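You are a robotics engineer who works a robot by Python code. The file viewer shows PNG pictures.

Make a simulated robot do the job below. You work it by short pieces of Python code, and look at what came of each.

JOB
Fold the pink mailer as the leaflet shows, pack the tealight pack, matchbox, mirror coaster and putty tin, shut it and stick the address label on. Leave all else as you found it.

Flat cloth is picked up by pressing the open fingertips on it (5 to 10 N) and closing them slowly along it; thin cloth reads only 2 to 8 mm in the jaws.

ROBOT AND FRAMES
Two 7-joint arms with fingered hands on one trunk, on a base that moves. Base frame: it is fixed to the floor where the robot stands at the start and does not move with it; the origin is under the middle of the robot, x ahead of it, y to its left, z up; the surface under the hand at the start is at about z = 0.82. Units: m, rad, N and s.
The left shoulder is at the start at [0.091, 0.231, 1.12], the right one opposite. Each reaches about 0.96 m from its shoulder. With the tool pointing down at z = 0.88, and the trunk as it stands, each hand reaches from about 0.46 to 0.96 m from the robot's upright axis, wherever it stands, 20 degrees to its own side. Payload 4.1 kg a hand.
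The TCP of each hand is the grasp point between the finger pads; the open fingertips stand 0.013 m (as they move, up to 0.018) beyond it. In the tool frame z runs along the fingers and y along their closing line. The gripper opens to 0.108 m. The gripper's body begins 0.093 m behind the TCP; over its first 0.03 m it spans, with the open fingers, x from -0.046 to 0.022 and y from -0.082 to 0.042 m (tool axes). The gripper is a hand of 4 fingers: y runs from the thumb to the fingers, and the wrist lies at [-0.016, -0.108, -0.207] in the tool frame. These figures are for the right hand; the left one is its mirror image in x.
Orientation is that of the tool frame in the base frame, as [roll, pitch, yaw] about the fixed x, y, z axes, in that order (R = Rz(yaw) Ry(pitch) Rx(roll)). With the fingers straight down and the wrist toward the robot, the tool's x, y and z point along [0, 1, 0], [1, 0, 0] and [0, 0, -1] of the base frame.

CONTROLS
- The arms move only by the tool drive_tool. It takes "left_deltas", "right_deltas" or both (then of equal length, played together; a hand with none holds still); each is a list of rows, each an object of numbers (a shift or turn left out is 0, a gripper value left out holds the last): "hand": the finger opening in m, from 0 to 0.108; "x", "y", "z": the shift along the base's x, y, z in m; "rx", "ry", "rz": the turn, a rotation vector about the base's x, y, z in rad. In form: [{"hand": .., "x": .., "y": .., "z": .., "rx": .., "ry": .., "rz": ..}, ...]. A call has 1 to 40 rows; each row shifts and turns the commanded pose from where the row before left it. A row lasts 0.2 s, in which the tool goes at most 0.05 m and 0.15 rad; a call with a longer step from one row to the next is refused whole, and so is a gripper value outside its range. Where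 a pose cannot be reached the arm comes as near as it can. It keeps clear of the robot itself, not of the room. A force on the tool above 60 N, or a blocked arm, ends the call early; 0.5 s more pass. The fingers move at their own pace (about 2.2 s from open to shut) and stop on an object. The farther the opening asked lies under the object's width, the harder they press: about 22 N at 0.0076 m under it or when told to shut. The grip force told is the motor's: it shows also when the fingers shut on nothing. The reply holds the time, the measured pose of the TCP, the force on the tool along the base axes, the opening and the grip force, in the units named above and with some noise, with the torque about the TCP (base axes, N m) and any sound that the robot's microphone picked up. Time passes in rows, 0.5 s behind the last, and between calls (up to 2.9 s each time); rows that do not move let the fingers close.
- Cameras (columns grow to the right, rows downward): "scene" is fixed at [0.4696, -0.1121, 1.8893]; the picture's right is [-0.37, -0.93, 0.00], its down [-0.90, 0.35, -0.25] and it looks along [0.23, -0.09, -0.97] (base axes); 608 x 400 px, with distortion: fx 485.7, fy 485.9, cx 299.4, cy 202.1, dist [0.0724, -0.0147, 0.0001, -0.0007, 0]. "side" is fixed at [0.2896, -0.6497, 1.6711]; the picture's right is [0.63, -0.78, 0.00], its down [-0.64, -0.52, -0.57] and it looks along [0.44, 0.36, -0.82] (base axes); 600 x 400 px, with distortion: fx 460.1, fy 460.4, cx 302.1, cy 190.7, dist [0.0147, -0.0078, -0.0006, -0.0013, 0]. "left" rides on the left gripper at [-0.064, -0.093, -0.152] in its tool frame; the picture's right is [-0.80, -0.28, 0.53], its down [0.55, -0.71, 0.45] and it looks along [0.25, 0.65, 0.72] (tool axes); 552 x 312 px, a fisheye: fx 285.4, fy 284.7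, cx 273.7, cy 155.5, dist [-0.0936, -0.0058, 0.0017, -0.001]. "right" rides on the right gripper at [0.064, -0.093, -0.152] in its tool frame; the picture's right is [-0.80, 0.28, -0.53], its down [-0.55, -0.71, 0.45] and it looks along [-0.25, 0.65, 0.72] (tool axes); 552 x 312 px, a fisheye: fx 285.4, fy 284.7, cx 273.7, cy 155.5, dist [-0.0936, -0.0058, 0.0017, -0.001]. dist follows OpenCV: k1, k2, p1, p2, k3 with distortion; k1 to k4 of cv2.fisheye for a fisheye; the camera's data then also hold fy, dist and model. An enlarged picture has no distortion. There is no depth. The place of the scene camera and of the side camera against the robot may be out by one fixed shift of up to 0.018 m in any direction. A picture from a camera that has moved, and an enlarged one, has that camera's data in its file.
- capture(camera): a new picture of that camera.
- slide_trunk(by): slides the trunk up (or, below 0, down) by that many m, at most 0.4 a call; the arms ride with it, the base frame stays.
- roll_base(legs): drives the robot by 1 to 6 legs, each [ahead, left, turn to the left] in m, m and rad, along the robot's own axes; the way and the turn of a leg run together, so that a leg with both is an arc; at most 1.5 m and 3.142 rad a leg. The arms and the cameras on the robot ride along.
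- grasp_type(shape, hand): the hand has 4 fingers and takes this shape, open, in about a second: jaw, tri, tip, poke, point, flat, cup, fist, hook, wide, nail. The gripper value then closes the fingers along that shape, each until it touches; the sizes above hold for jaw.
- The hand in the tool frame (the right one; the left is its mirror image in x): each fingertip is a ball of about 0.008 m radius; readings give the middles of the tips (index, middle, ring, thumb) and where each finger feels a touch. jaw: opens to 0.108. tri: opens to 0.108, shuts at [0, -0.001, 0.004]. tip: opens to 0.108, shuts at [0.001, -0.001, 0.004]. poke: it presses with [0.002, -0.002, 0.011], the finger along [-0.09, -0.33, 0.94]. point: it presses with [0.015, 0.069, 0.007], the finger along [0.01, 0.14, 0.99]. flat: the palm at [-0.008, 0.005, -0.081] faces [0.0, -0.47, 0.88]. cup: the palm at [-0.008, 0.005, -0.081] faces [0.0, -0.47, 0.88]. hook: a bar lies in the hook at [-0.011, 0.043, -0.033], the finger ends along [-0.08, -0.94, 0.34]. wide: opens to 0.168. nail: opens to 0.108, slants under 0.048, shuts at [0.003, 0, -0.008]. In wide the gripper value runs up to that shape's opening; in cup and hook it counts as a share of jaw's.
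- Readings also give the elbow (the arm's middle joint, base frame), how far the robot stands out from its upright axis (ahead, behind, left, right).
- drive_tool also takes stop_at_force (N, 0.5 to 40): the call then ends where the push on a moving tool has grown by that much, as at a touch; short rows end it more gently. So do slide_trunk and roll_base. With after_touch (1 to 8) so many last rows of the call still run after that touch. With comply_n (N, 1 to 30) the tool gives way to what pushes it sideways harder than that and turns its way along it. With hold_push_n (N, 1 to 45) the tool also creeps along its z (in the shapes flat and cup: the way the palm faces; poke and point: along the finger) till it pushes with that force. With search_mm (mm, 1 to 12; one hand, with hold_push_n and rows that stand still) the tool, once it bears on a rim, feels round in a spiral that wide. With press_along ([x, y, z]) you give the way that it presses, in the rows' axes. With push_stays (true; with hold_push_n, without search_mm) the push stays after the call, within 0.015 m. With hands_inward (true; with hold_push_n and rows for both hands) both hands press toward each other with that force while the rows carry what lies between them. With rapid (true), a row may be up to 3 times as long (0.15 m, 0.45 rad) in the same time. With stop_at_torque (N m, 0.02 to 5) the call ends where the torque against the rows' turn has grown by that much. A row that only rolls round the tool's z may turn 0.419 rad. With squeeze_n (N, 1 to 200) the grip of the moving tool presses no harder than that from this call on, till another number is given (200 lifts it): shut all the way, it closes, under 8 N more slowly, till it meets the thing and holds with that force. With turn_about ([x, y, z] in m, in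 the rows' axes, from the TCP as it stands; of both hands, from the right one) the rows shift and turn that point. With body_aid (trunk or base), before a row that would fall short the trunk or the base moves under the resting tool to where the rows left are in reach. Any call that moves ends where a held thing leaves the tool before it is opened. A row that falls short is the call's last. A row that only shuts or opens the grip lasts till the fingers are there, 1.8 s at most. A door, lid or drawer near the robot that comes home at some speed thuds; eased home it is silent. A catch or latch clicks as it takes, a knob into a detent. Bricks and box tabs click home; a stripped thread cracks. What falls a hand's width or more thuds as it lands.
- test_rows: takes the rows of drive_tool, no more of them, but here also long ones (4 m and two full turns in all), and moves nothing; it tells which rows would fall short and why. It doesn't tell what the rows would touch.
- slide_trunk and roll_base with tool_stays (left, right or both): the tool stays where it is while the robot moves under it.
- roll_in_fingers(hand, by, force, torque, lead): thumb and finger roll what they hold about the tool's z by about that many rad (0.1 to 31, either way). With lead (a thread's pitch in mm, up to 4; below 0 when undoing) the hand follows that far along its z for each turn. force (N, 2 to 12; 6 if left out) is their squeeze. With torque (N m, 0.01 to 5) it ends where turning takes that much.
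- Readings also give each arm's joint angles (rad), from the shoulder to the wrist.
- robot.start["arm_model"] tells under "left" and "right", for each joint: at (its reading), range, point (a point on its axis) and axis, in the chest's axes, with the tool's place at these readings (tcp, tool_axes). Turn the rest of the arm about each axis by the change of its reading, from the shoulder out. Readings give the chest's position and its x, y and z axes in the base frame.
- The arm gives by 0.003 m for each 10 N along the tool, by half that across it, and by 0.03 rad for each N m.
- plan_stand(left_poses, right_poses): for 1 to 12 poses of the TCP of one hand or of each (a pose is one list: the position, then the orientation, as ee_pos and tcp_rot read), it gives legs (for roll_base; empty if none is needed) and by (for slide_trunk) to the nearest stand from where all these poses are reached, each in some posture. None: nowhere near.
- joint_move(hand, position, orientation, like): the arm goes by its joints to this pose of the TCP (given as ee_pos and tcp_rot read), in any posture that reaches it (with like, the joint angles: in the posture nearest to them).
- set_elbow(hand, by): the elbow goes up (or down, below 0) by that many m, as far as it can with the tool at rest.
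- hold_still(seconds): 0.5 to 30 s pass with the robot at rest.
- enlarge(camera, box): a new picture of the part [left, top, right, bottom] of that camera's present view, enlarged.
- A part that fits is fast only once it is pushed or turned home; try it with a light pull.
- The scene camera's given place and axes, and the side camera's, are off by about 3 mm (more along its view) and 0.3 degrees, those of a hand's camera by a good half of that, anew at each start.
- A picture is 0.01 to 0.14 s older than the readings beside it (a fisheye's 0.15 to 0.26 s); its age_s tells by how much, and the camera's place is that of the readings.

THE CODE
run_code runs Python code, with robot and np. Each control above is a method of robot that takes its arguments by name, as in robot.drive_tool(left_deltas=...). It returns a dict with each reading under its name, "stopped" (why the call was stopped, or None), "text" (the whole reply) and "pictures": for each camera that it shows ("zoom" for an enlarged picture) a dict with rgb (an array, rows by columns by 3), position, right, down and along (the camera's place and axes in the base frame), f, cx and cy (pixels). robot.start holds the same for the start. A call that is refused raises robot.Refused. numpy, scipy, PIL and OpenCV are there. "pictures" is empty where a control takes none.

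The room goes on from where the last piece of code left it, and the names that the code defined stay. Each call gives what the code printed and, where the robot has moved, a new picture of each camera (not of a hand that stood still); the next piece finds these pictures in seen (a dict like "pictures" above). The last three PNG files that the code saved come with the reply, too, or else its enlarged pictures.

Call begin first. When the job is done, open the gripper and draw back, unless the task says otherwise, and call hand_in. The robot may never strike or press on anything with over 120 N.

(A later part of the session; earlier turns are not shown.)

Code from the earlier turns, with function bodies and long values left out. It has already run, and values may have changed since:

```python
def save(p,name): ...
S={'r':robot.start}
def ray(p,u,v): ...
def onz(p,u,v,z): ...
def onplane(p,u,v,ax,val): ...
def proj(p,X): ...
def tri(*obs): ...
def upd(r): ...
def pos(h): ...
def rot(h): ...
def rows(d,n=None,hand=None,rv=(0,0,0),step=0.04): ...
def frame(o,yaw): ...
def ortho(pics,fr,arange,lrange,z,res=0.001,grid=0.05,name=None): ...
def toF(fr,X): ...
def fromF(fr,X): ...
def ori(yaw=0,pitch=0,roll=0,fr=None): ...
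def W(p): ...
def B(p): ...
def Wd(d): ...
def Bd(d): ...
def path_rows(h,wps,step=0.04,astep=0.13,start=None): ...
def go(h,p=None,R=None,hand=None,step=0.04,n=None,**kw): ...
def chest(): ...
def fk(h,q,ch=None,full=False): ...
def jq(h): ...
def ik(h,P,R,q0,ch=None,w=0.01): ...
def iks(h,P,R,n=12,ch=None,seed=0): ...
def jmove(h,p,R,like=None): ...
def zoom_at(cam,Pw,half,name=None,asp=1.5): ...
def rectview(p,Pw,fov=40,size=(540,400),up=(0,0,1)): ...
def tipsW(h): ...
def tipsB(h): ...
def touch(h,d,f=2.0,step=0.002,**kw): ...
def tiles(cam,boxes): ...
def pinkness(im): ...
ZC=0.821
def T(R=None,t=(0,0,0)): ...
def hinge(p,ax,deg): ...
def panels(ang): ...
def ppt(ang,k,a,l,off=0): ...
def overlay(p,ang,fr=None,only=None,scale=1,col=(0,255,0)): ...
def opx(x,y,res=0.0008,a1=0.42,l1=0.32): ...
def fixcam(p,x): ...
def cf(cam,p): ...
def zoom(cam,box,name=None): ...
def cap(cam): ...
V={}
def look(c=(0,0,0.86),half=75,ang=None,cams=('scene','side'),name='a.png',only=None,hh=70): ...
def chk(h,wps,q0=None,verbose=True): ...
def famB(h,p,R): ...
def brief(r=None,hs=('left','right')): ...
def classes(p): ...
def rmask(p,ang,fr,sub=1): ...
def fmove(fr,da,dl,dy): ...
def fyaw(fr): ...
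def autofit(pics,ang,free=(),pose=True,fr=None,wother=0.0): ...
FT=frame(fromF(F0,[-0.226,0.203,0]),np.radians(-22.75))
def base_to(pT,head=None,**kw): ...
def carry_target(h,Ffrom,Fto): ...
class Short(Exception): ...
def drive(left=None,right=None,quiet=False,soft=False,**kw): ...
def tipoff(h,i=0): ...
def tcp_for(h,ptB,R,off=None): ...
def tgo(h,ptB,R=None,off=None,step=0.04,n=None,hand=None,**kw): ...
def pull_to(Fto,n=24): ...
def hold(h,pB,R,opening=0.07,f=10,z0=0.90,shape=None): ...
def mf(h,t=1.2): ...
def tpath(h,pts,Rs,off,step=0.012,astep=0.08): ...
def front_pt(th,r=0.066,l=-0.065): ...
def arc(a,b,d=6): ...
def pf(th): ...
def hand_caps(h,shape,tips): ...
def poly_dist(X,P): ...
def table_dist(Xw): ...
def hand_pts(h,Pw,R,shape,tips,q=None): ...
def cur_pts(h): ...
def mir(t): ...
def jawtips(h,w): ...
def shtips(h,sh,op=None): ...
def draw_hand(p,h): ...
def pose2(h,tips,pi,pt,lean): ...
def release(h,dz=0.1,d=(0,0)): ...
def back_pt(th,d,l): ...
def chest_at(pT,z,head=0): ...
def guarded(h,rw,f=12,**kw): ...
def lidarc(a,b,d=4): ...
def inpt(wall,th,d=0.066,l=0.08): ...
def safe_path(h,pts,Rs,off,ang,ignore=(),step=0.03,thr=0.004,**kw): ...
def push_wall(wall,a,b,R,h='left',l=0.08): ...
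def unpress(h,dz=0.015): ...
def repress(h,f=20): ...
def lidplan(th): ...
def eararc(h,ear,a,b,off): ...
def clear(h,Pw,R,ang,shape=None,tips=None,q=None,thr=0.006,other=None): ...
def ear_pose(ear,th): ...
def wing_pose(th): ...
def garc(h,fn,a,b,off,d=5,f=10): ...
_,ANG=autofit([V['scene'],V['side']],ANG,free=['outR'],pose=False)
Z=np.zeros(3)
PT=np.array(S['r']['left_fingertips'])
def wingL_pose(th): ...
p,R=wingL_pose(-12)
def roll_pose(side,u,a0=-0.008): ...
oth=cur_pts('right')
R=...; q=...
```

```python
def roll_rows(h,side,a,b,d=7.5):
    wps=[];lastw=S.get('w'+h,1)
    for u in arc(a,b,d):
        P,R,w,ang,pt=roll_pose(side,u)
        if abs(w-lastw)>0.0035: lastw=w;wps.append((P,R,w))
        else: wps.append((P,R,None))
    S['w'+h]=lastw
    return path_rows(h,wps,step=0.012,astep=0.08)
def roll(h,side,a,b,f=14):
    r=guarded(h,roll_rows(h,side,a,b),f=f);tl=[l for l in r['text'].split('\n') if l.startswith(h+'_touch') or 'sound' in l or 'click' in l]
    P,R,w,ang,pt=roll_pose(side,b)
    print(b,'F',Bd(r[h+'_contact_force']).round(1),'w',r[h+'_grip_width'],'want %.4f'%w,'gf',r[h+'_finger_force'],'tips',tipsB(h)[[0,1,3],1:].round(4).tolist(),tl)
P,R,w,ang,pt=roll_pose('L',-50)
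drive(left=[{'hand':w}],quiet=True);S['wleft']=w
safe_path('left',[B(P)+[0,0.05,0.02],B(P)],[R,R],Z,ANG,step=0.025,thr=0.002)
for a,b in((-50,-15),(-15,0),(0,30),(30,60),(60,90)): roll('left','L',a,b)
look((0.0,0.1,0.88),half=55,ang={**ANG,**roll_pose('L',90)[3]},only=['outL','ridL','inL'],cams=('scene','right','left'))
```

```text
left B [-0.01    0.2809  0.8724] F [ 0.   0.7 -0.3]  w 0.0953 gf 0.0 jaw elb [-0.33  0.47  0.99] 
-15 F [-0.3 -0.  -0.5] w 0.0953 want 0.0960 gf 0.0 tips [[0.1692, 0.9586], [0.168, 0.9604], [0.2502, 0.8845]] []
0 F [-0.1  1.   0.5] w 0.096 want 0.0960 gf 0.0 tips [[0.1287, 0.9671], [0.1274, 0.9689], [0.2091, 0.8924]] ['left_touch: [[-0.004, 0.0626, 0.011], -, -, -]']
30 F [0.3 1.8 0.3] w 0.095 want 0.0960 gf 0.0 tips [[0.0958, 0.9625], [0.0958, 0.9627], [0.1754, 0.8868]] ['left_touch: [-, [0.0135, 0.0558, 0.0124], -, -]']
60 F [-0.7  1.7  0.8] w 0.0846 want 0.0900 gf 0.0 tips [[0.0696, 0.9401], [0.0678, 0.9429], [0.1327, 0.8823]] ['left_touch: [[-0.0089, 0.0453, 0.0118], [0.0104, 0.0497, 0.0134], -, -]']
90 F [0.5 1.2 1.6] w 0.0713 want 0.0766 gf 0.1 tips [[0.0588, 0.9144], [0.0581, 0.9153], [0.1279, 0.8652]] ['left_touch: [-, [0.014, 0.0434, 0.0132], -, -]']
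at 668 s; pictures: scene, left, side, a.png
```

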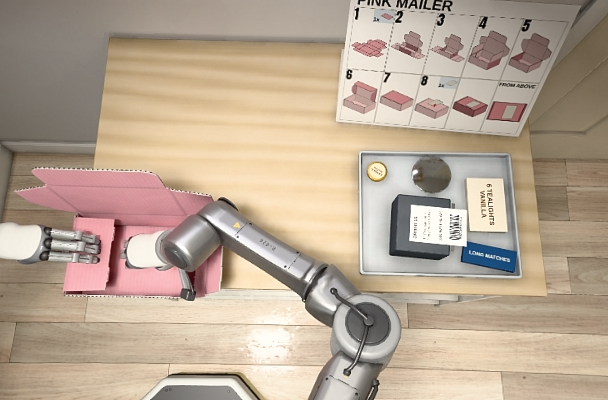

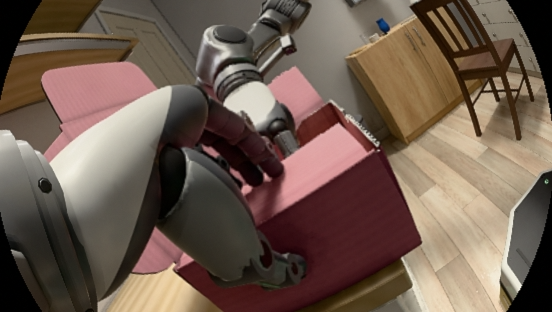

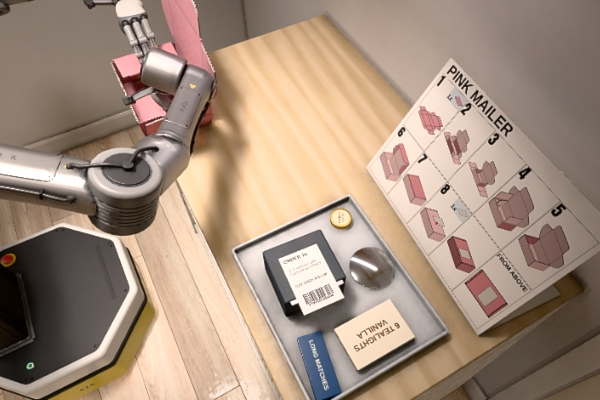

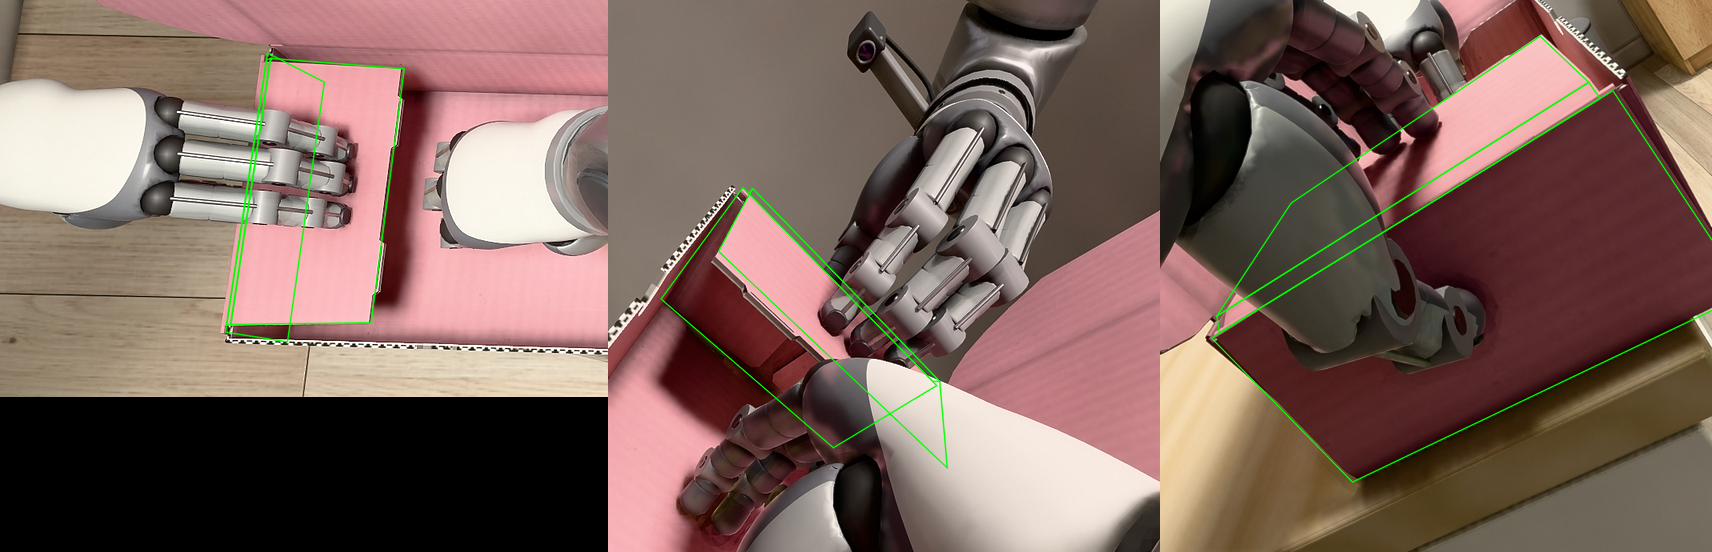

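```python
for a,b in((90,110),(110,130),(130,150)): roll('left','L',a,b)
look((0.0,0.1,0.87),half=50,ang={**ANG,**roll_pose('L',150)[3]},only=['outL','ridL','inL'],cams=('scene','right','left'))
```

```text
110 F [1.2 1.3 2.3] w 0.0623 want 0.0656 gf 1.1 tips [[0.0558, 0.8922], [0.0544, 0.8931], [0.125, 0.86]] ['left_touch: [[-0.0086, 0.0353, 0.0092], [0.008, 0.0367, 0.0101], [0.0272, 0.0309, 0.004], [0.0041, -0.0318, 0.0055]]']
130 F [-0.4  0.1  1.7] w 0.0528 want 0.0511 gf 4.7 tips [[0.0629, 0.8777], [0.0615, 0.8785], [0.126, 0.8595]] ['left_touch: [[-0.009, 0.0297, 0.0089], [0.0103, 0.0292, 0.0081], -, [0.0033, -0.0241, 0.0049]]']
150 F [ 0.8 -1.6  1.5] w 0.0401 want 0.0351 gf 5.6 tips [[0.0745, 0.8636], [0.074, 0.8651], [0.1257, 0.8566]] ['left_touch: [[-0.0089, 0.0231, 0.0074], [0.0104, 0.0214, 0.0061], -, [0.0011, -0.0162, 0.0044]]']
at 672 s; pictures: scene, left, side, a.png
```

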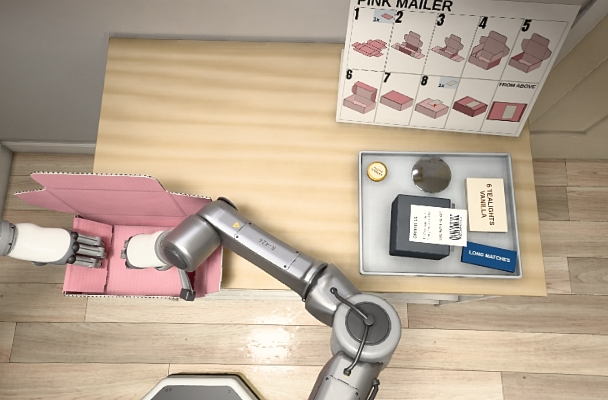

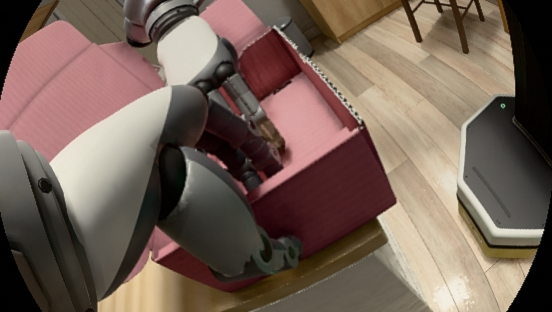

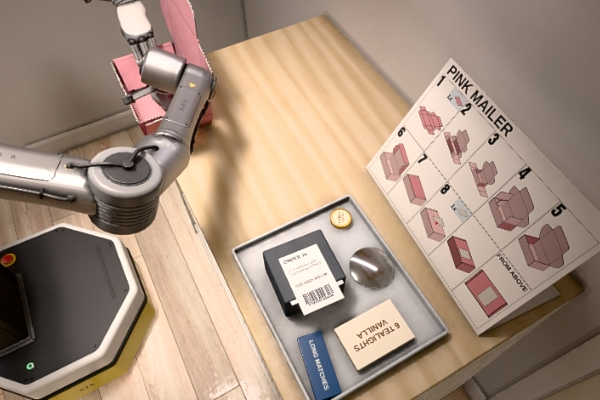

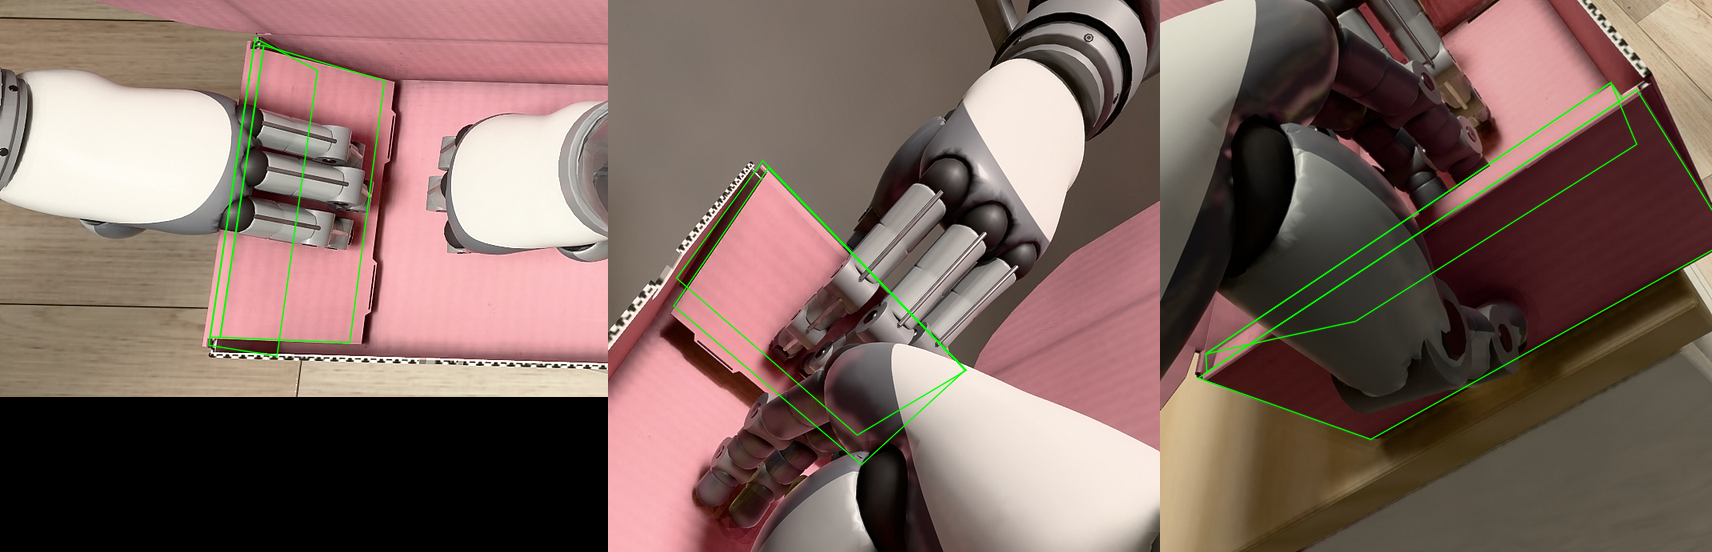

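```python
for a,b in((150,165),(165,180)): roll('left','L',a,b)
print(S['r']['text'])
r=drive(left=[{'x':0.}]*3);print(tipsB('left'))
look((0.0,0.1,0.85),half=45,cams=('scene','right','left'),hh=55)
```

```text
165 F [1.5 0.  1.5] w 0.0244 want 0.0232 gf 11.8 tips [[0.091, 0.8591], [0.0907, 0.8599], [0.1248, 0.8596]] ['left_touch: [[-0.0086, 0.0135, 0.0049], [0.0103, 0.0136, 0.0046], -, [-0.0004, -0.0092, 0.0017]]']
180 F [ 3.5 -7.2  6.2] w 0.0225 want 0.0110 gf 22.1 tips [[0.0932, 0.8566], [0.093, 0.8586], [0.1267, 0.8605]] ['left_touch: [[-0.0102, 0.014, 0.0054], [0.0081, 0.0139, 0.0045], [0.0272, 0.0119, 0.0008], [0.0001, -0.0077, 0.0001]]']
time_s: 674.6
left_ee_pos: [0.7664, 0.2568, 0.861]
left_tcp_rot: [3.134, -0.006, -0.406]
left_contact_force: [0.4, -8.0, 6.2]
left_wrist_torque: [-0.2, 0.11, 0.07]
left_grip_width: 0.0225
left_finger_force: 22.1
left_shape: jaw
left_fingertips: [[-0.0104, 0.0187, 0.0045], [0.0086, 0.019, 0.0026], [0.0271, 0.019, 0.0006], [0.0, -0.0147, 0.0004]]
left_touch: [[-0.0102, 0.014, 0.0054], [0.0081, 0.0139, 0.0045], [0.0272, 0.0119, 0.0008], [0.0001, -0.0077, 0.0001]]
left_joint angles: [0.641, 0.81, -0.67, 1.976, 1.44, -1.286, -0.614]
left_elbow: [0.6705, 0.6574, 1.0191]
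right_ee_pos: [0.7078, 0.1122, 0.8379]
right_tcp_rot: [3.137, 0.056, 2.731]
right_contact_force: [-1.6, 2.1, 20.9]
right_still pressing with: 20
right_wrist_torque: [0.12, 0.11, 0.01]
right_grip_width: 0.0549
right_finger_force: 0.1
right_shape: jaw
right_fingertips: [[0.009, 0.036, 0.0036], [-0.0095, 0.0352, 0.0039], [-0.0268, 0.0357, 0.0], [-0.0029, -0.0346, 0.0039]]
right_touch: [[0.0129, 0.0384, 0.0132], -, -, [-0.0003, -0.0391, 0.013]]
right_joint angles: [1.037, 0.726, -1.257, 1.543, -1.513, 0.805, 2.398]
right_elbow: [0.4203, -0.2049, 1.0956]
left joints allow a turn about the tool's z of: [2.967, -2.094]
trunk travel left (down, up): [-0.722, 0.218]
robot x, y, heading: [0.2015, 0.3295, -0.391]
stands out: [0.66, 0.289, 0.558, 0.484]
chest position: [0.2042, 0.3311, 1.2162]
chest axes: [[0.9251, -0.3797, -0.002], [0.3798, 0.9251, 0.0005], [0.0016, -0.0012, 1.0]]
   left B [-0.008   0.1121  0.8609] F [ 3.  -8.9  5.3] [ 2.9 -7.2  5.5] w 0.0227 gf 22.0 jaw elb [-0.25  0.44  1.02]  [[-0.0102, 0.0146, 0.0052], [0.0078, 0.0138, 0.0051], [0.0261, 0.0132, 0.0009], [0.0003, -0.0078, 0.0007]]
[[-0.0183  0.0933  0.8565]
 [ 0.0007  0.0931  0.8585]
 [ 0.0187  0.0934  0.8623]
 [-0.008   0.1268  0.8604]]
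at 676 s; pictures: scene, left, side, a.png
```

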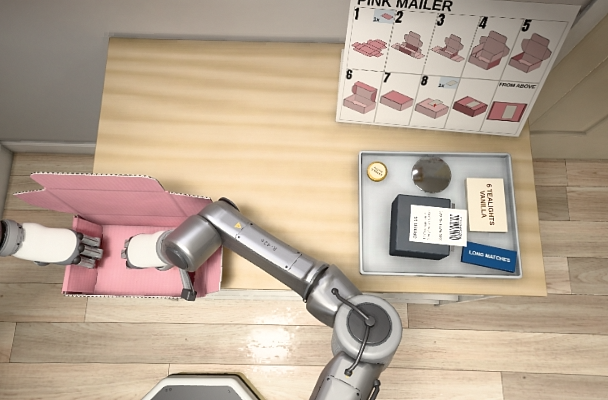

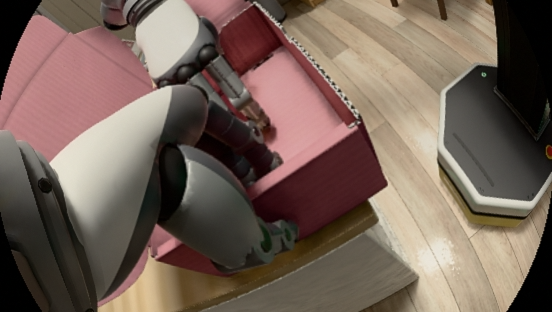

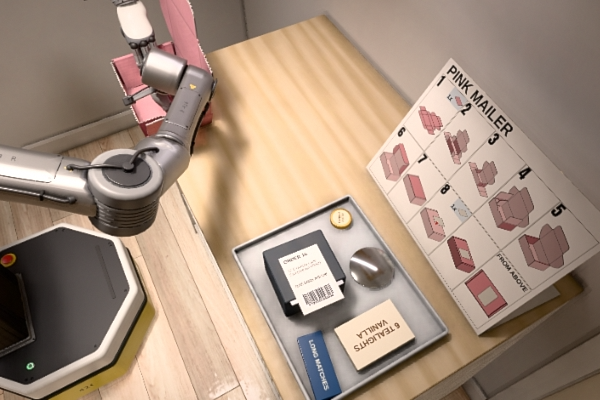

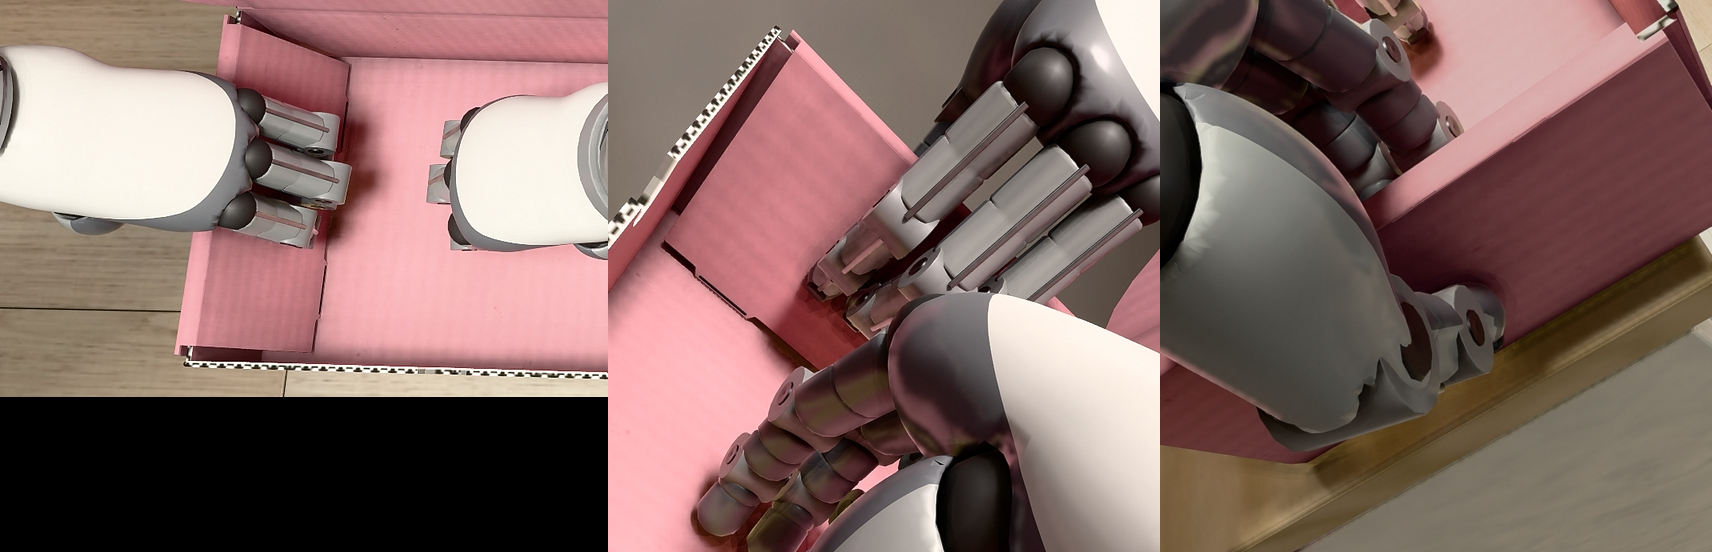

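```python
R=ori(-90,0)
drive(left=path_rows('left',[(W([-0.008,0.106,0.862]),R,0.032,3)]),soft=True)
drive(left=path_rows('left',[(W([-0.008,0.1025,0.840]),R,0.038,6)]),soft=True);print(tipsB('left'))
look((0.0,0.1,0.85),half=45,cams=('scene','right'),hh=55)
r=drive(left=path_rows('left',[(W([-0.008,0.107,0.840]),R,0.026,3),(W([-0.008,0.111,0.8415]),R,0.012,3),(W([-0.008,0.113,0.843]),R,0.004,4)]),soft=True);print(tipsB('left'))
look((0.0,0.1,0.85),half=45,cams=('scene','right'),hh=55,name='b.png')
```

```text
left B [-0.0089  0.1104  0.8589] F [ 0.9 -0.8  0.8]  w 0.0329 gf 0.1 jaw elb [-0.25  0.44  1.02]  [[-0.0102, 0.0181, 0.0073], [0.0087, 0.0179, 0.0066], -, -]
   left B [-0.0069  0.1027  0.84  ] F [ 0.5 -0.7  0.1]  w 0.0392 gf 0.1 jaw elb [-0.25  0.43  1.01]  [[-0.0091, 0.0211, 0.0071], -, -, -]
[[-0.0163  0.0756  0.8348]
 [ 0.0031  0.0761  0.8359]
 [ 0.0198  0.0753  0.8382]
 [-0.0048  0.1298  0.8371]]
   left B [-0.0081  0.1146  0.8399] F [ 1.6  3.5 -4.2]  w 0.0134 gf 22.2 jaw elb [-0.26  0.44  1.01]  [[-0.0076, 0.0058, 0.0028], [0.0096, 0.0045, 0.0015], [0.0264, 0.005, -0.0014], [-0.0003, -0.0038, 0.0]]
[[-0.0166  0.103   0.8367]
 [ 0.0015  0.1039  0.8375]
 [ 0.0193  0.1019  0.8408]
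 [-0.0086  0.1251  0.839 ]]
at 682 s; pictures: scene, left, side, a.png, b.png
```

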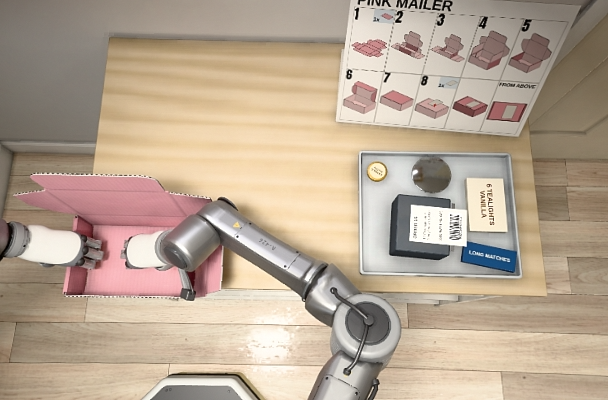

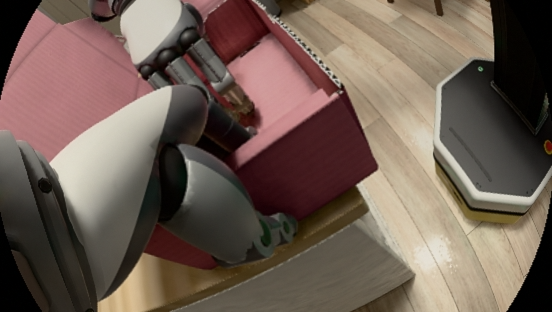

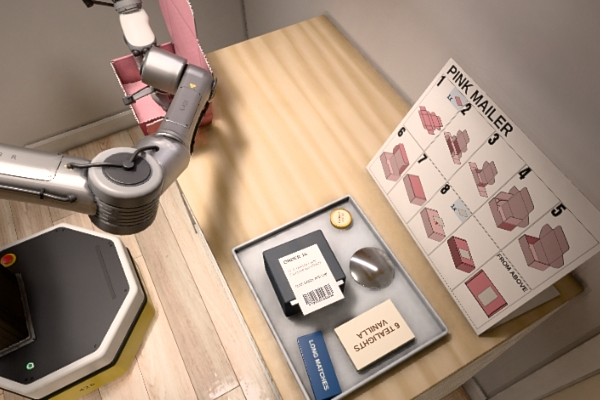

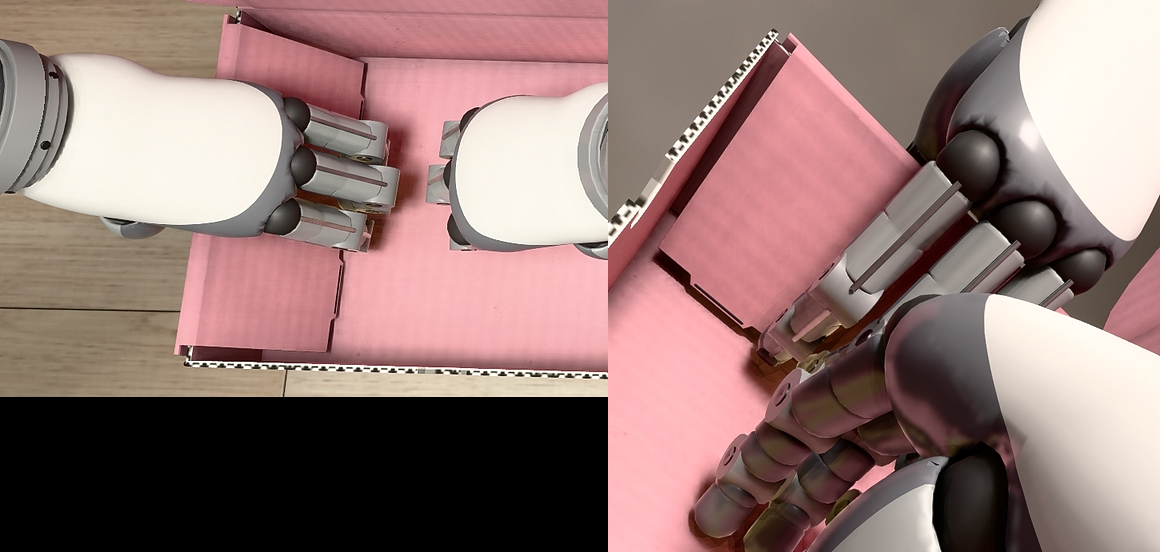

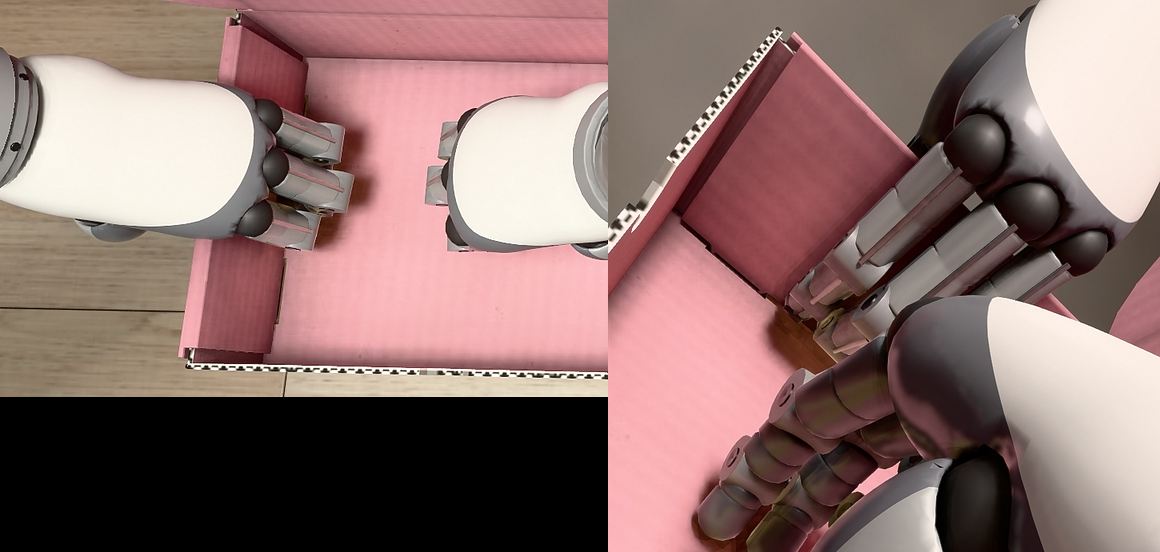

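```python
print([l for l in S['r']['text'].split('\n') if 'sound' in l.lower() or 'click' in l.lower() or 'heard' in l.lower()])
r=drive(left=rows([0,0,-0.004],n=4)+[{'x':0.}]*3,soft=True);print(tipsB('left'))
look((0.0,0.11,0.83),half=30,cams=('scene','right'),hh=40)
r=drive(left=[{'hand':0.03}]*4,soft=True);print(tipsB('left'))
look((0.0,0.11,0.83),half=30,cams=('scene','right'),hh=40,name='b.png')
```

```text
[]
   left B [-0.0083  0.113   0.839 ] F [-0.1  3.2  2.4] [-0.5  4.3  2.5] w 0.0095 gf 17.9 jaw elb [-0.26  0.43  1.02]  [[-0.0085, 0.0047, 0.0028], [0.0087, 0.0038, 0.0033], [0.0277, 0.0045, -0.0001], [-0.0007, -0.0055, 0.0017]]
[[-0.0158  0.1034  0.8354]
 [ 0.0005  0.1026  0.8354]
 [ 0.019   0.1028  0.8392]
 [-0.0093  0.1242  0.8371]]
  > heard: click, click, click, click
   left B [-0.0082  0.1133  0.8391] F [ 0.3  0.  -0.2] [-0.7 -0.1  0.3] w 0.0308 gf 0.0 jaw elb [-0.26  0.44  1.01] 
[[-0.0167  0.0913  0.8358]
 [ 0.0019  0.0902  0.8348]
 [ 0.0186  0.0895  0.8395]
 [-0.0074  0.1368  0.8366]]
at 687 s; pictures: scene, left, side, a.png, b.png
```

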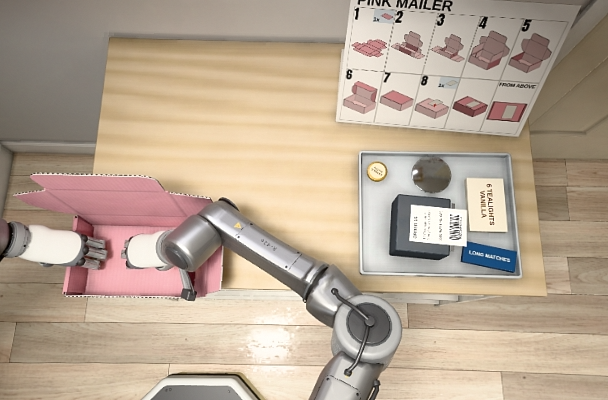

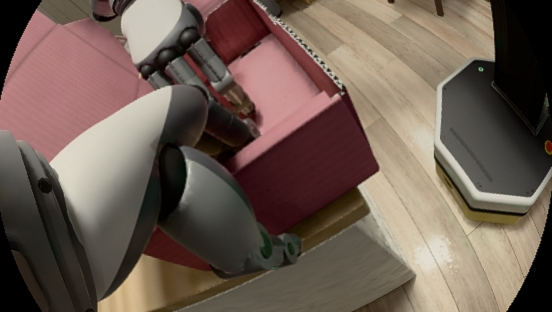

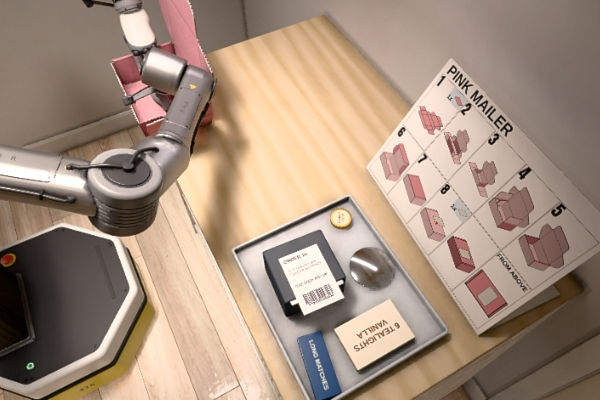

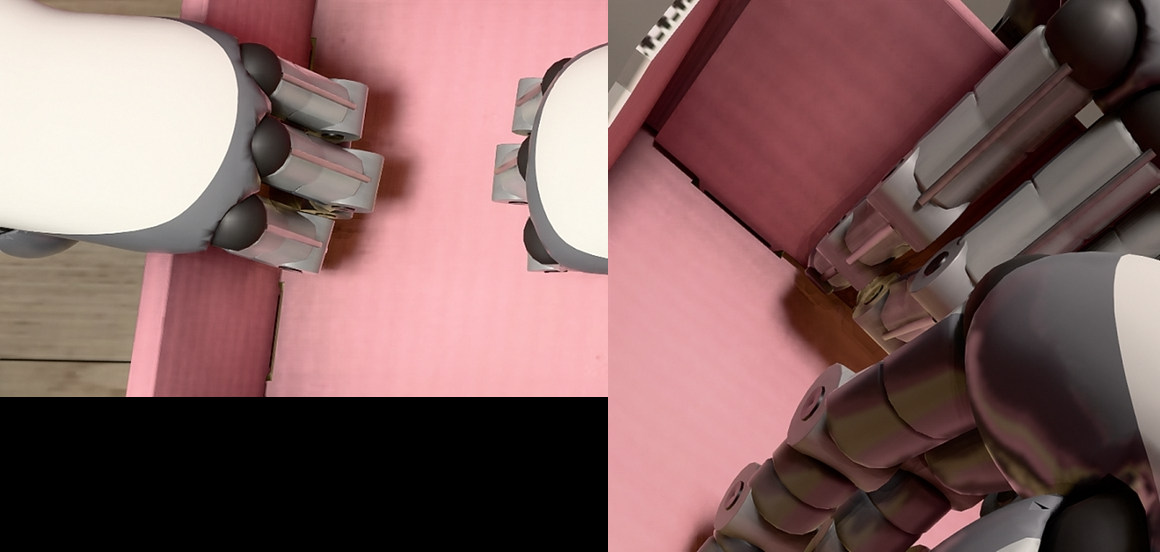

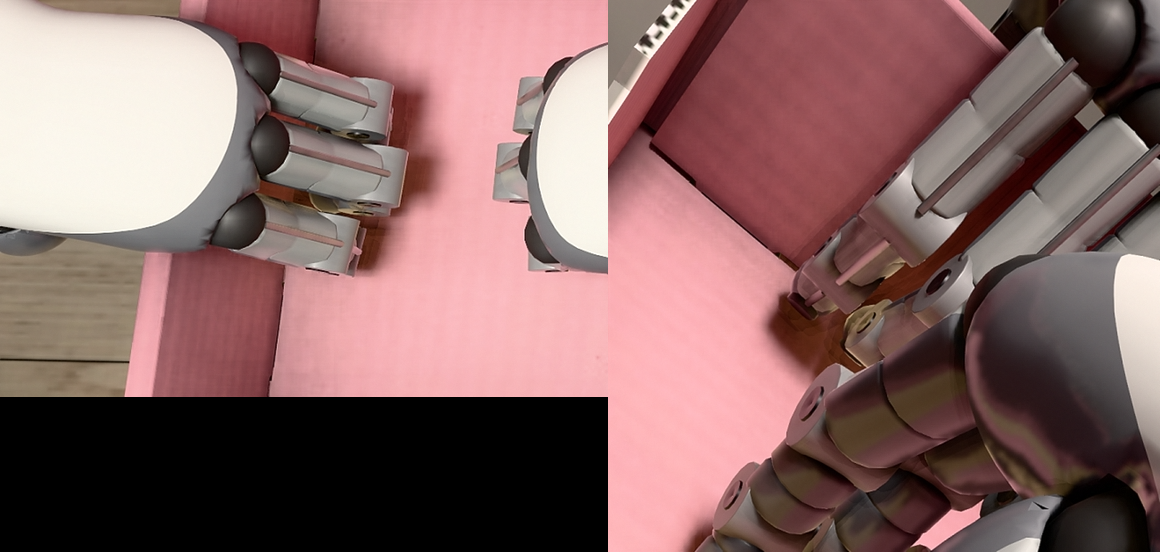

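```python
ANG.update(outL=90,ridL=90,inL=90,feL=90,beL=90,front=88,back=86)
drive(left=rows([0,0,0.12],n=6,hand=0.036),quiet=True);go('left',[-0.04,0.28,1.02],ori(-85),quiet=True)
release('right',0.19);go('right',[-0.06,-0.36,1.03],ori(85,20),quiet=True)
look((0.03,0,0.88),half=100)
F,ANG=autofit([V['scene'],V['side']],ANG,free=['back','outR']);print(toF(FT,F[0]),fyaw(F)-fyaw(FT))
look((0.0,0,0.86),half=65,ang=ANG)
q=jq('right');print(q)
for u in(-45,-30,0,30,60,75,90,110,130,150,165,180):
    P,R,w,ang,pt=roll_pose('R',u);q,e,m=ik('right',P,R,q,w=0.05)
    print(u,q.round(2),'%.3f %.2f'%(e,m),{k:v for k,v in clear('right',P,R,{**ANG,**ang} if u>-40 else ANG,'jaw',jawtips('right',w),q=q,thr=0.015).items() if k.split('/')[1] in('table','tray','disp','duR','lid')})
```

```text
fit: shift [-0.0015  0.003 ] dyaw 0.7 {'back': np.float64(86.0), 'outR': np.float64(60.0)}
[ 0.0545 -0.1298  0.    ] 0.07499999999999929
[ 0.469  1.51  -0.654  1.731 -0.602  1.098  1.63 ]
-45 [ 0.62  1.11 -1.13  1.38 -0.23  1.12  1.07] 0.000 0.89 {'thumb/table': 14, 'wrist/disp': 21, 'fore/disp': 23}
-30 [ 0.63  1.12 -1.1   1.47 -0.25  1.05  1.13] 0.000 0.96 {}
0 [ 0.66  1.04 -1.08  1.58 -0.3   0.89  1.22] 0.000 0.93 {}
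30 [ 0.68  0.99 -1.08  1.6  -0.33  0.83  1.26] 0.000 0.92 {}
60 [ 0.67  0.92 -1.09  1.57 -0.38  0.79  1.27] 0.000 0.94 {}
75 [ 0.66  0.88 -1.08  1.55 -0.39  0.79  1.25] 0.000 0.96 {}
90 [ 0.74  0.91 -1.16  1.58 -0.52  0.71  1.4 ] 0.000 0.94 {}
110 [ 0.87  0.93 -1.27  1.6  -0.67  0.64  1.59] 0.000 0.91 {}
130 [ 0.99  0.94 -1.38  1.61 -0.81  0.62  1.77] 0.000 0.91 {}
150 [ 1.08  0.94 -1.46  1.61 -0.94  0.62  1.93] 0.000 0.91 {}
165 [ 1.15  0.93 -1.51  1.6  -1.05  0.65  2.07] 0.000 0.91 {}
180 [ 1.19  0.92 -1.53  1.6  -1.13  0.68  2.16] 0.001 0.85 {}
at 696 s; pictures: scene, right, left, side, a.png
```

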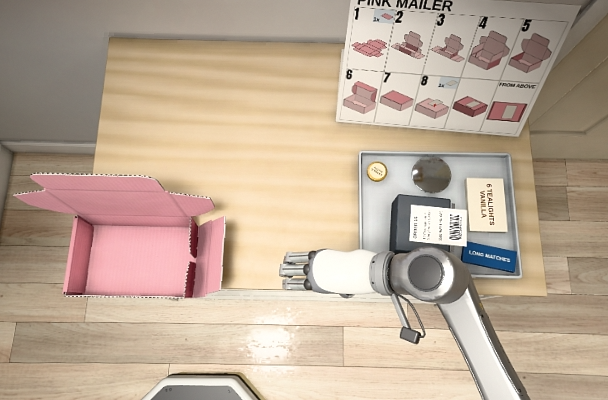

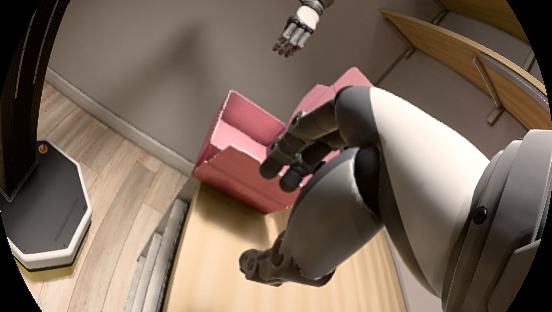

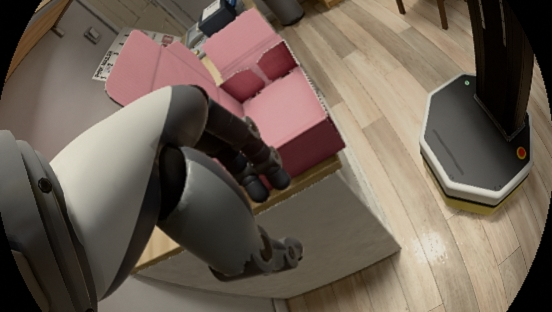

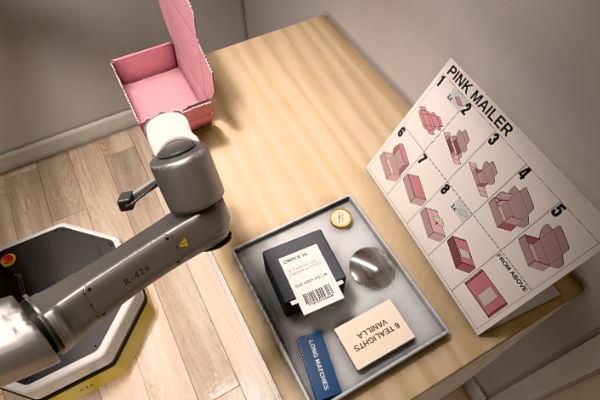

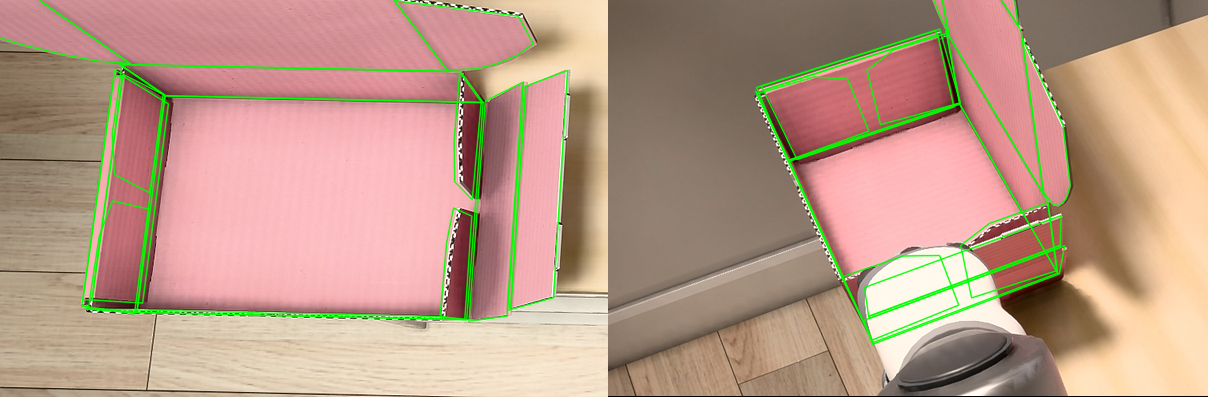

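```python
F=fmove(F,0.0005,-0.002,-0.3)
def roll_pose(side,u,a0=-0.008):
    s=1 if side=='L' else -1
    th=90+min(u,0);ph=max(u,0)
    ang={'out'+side:th,'rid'+side:ph/2,'in'+side:ph/2}
    r=np.interp(ph,[0,100,150,180],[0.06,0.06,0.06,0.064])
    f=ppt(ang,'in'+side,a0,s*(0.204+r),-0.0105)
    zt=np.interp(ph,[70,110,150],[0.042,0.036,0.024])
    t=np.array([a0,s*0.1275,ZC+zt]);d=f-t
    D=np.hypot(d[1],d[2]);pt=np.degrees(np.arctan2(d[2],-s*d[1]))
    if u<75:
        D=np.interp(u,[45,75],[0.112,0.100]);pt=np.interp(u,[-40,0,60],[27,36,44])
    w=D-0.016;R=ori(-s*90,pt)
    P=W(f)-R.apply([0,w/2+0.008,0.004])
    return P,R,float(w),ang,pt
drive(left=[{'hand':0.055}],right=[{'hand':0.096}],quiet=True);S['wright']=0.096
R=ori(-90,0,3)
safe_path('left',[[-0.005,0.04,1.02],[-0.005,0.04,0.846]],[R,R],Z,ANG,ignore=('table','base'),step=0.03)
repress('left',20)
P,R,w,ang,pt=roll_pose('R',-40)
safe_path('right',[B(P)+[0,-0.03,0.07],B(P)],[R,R],Z,ANG,step=0.025,thr=0.002)
for a,b in((-40,0),(0,45),(45,75),(75,90)): roll('right','R',a,b)
look((0.0,-0.1,0.88),half=55,ang={**ANG,**roll_pose('R',90)[3]},only=['outR','ridR','inR'],cams=('scene','left','right'))
```

```text
left B [-0.0083  0.0389  0.847 ] F [-0.2 -0.3  0.1]  w 0.0534 gf 0.0 jaw elb [-0.23  0.4   1.01] 
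STOPPED: stopped in row 12 (left hand): the force on the tool changed by as much as was asked; the commanded pose now l
   left B [-0.007   0.0403  0.8363] F [1.1 0.8 0.6]  w 0.0546 gf 0.1 jaw elb [-0.23  0.41  1.  ] 
   left B [-0.0066  0.0381  0.8367] F [-2.   2.1 21.7] [-0.9  1.2 18.3] w 0.0532 gf 0.1 jaw elb [-0.23  0.4   1.  ]  [[-0.0133, 0.036, 0.013], -, -, [0.0, -0.0396, 0.0127]]
   right B [-0.0055 -0.2701  0.9045] F [0.  0.  0.6]  w 0.0954 gf 0.0 jaw elb [-0.3  -0.59  1.08] 
0 F [ 0.5 -0.2 -0.9] w 0.0964 want 0.0960 gf 0.1 tips [[-0.128, 0.968], [-0.1271, 0.9684], [-0.2185, 0.9036]] ['right_touch: [[0.0039, 0.0623, 0.0108], -, -, -]']
45 F [-0.4 -2.4  0.6] w 0.0952 want 0.0960 gf 0.1 tips [[-0.0819, 0.9561], [-0.0828, 0.955], [-0.165, 0.8822]] ['right_touch: [-, [-0.0124, 0.0566, 0.0123], -, -]']
75 F [ 0.2 -1.9  2.6] w 0.0804 want 0.0813 gf 0.1 tips [[-0.0586, 0.9312], [-0.0598, 0.9308], [-0.1285, 0.8623]] ['right_touch: [-, [-0.0075, 0.0481, 0.0125], -, [-0.0053, -0.0438, 0.0083]]']
90 F [-0.2 -3.7  2.4] w 0.0793 want 0.0764 gf 4.8 tips [[-0.055, 0.916], [-0.0545, 0.9175], [-0.1276, 0.8627]] ['right_touch: [[0.009, 0.041, 0.0101], -, -, [-0.0043, -0.0407, 0.007]]']
at 720 s; pictures: scene, right, left, side, a.png
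```

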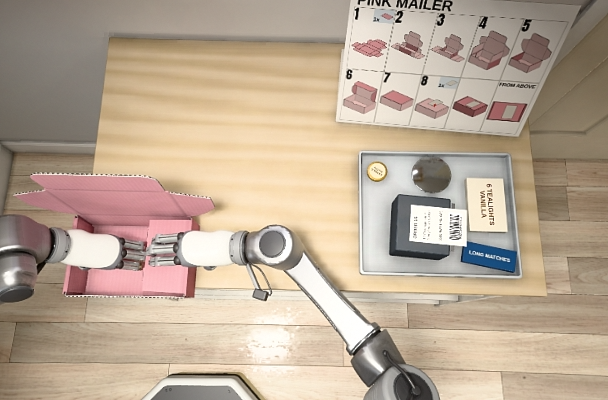

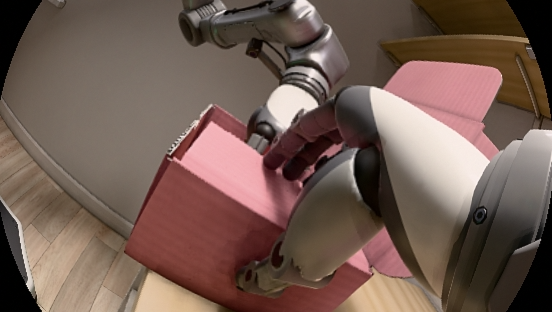

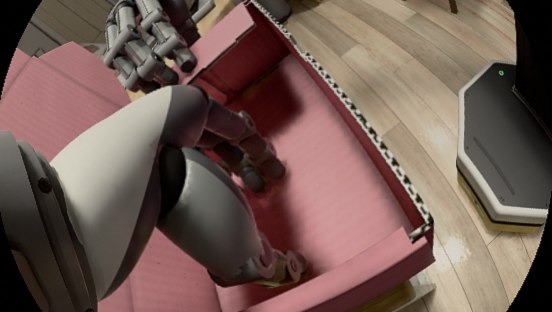

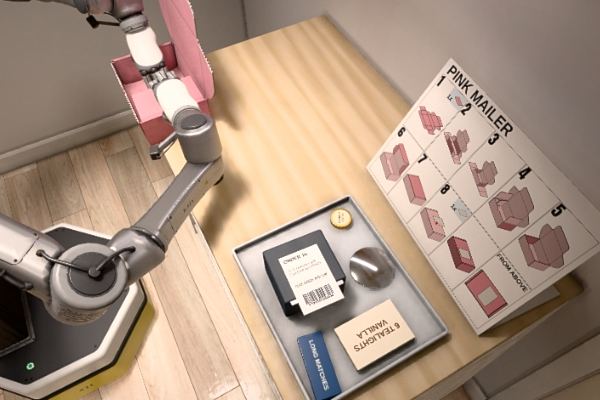

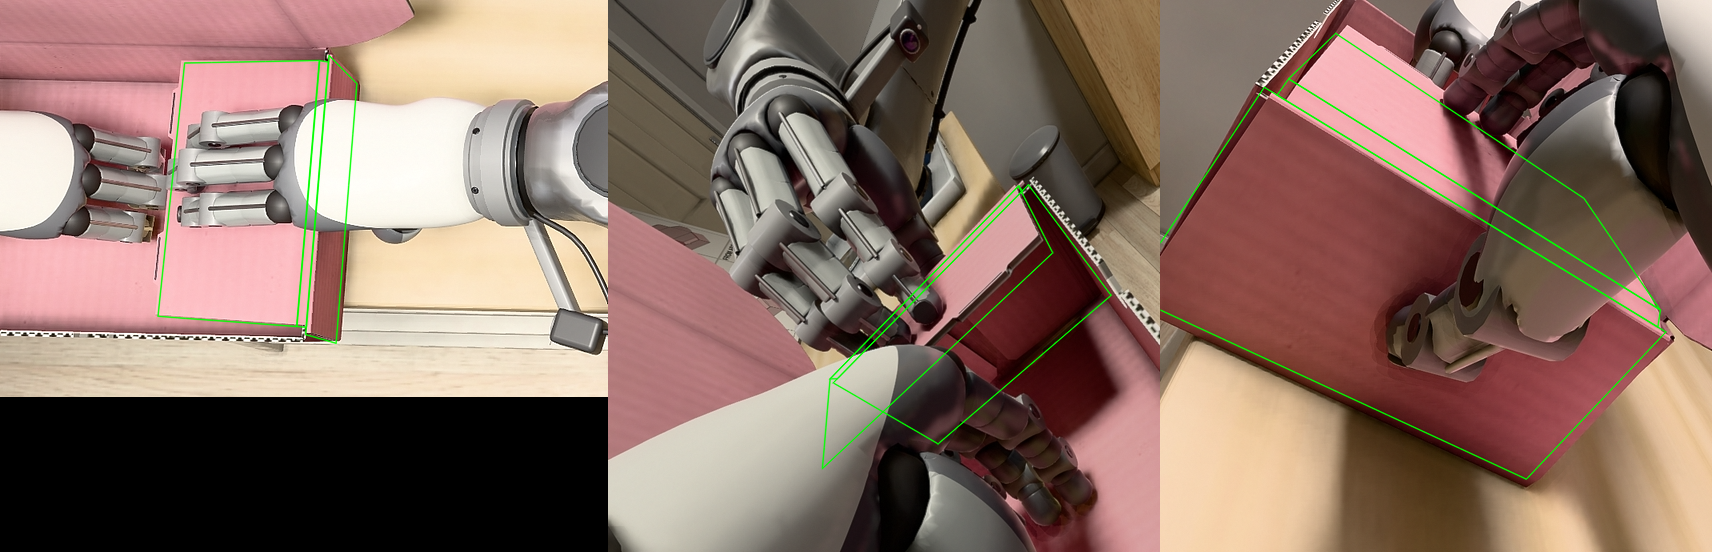

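```python
for a,b in((90,110),(110,130),(130,145),(145,158)): roll('right','R',a,b)
look((0.0,-0.1,0.85),half=45,cams=('scene','left'),hh=55)
```

```text
110 F [ 0.  -2.9  1.1] w 0.0718 want 0.0670 gf 4.7 tips [[-0.0513, 0.8918], [-0.0489, 0.8944], [-0.1281, 0.8568]] ['right_touch: [[0.0082, 0.0374, 0.0098], -, -, [-0.0043, -0.0372, 0.0066]]']
130 F [-0.5 -0.8  2.1] w 0.0581 want 0.0551 gf 5.4 tips [[-0.0606, 0.8728], [-0.0595, 0.8745], [-0.1302, 0.8505]] ['right_touch: [[0.0084, 0.031, 0.0085], -, [-0.0273, 0.0277, 0.004], [-0.0035, -0.0302, 0.0049]]']
145 F [ 0.3 -0.5  3.3] w 0.0477 want 0.0437 gf 5.7 tips [[-0.0672, 0.8609], [-0.0653, 0.8605], [-0.1288, 0.8478]] ['right_touch: [[0.0088, 0.025, 0.0067], -, [-0.0263, 0.0237, 0.0043], [-0.0026, -0.0245, 0.0047]]']
158 F [ 0.7 -7.4  3.1] w 0.0335 want 0.0322 gf 11.9 tips [[-0.0884, 0.8497], [-0.0867, 0.8513], [-0.1282, 0.8475]] ['right_touch: [[0.009, 0.0115, 0.0041], -, -, [-0.0006, -0.0156, 0.0016]]']
at 724 s; pictures: scene, right, side, a.png
```

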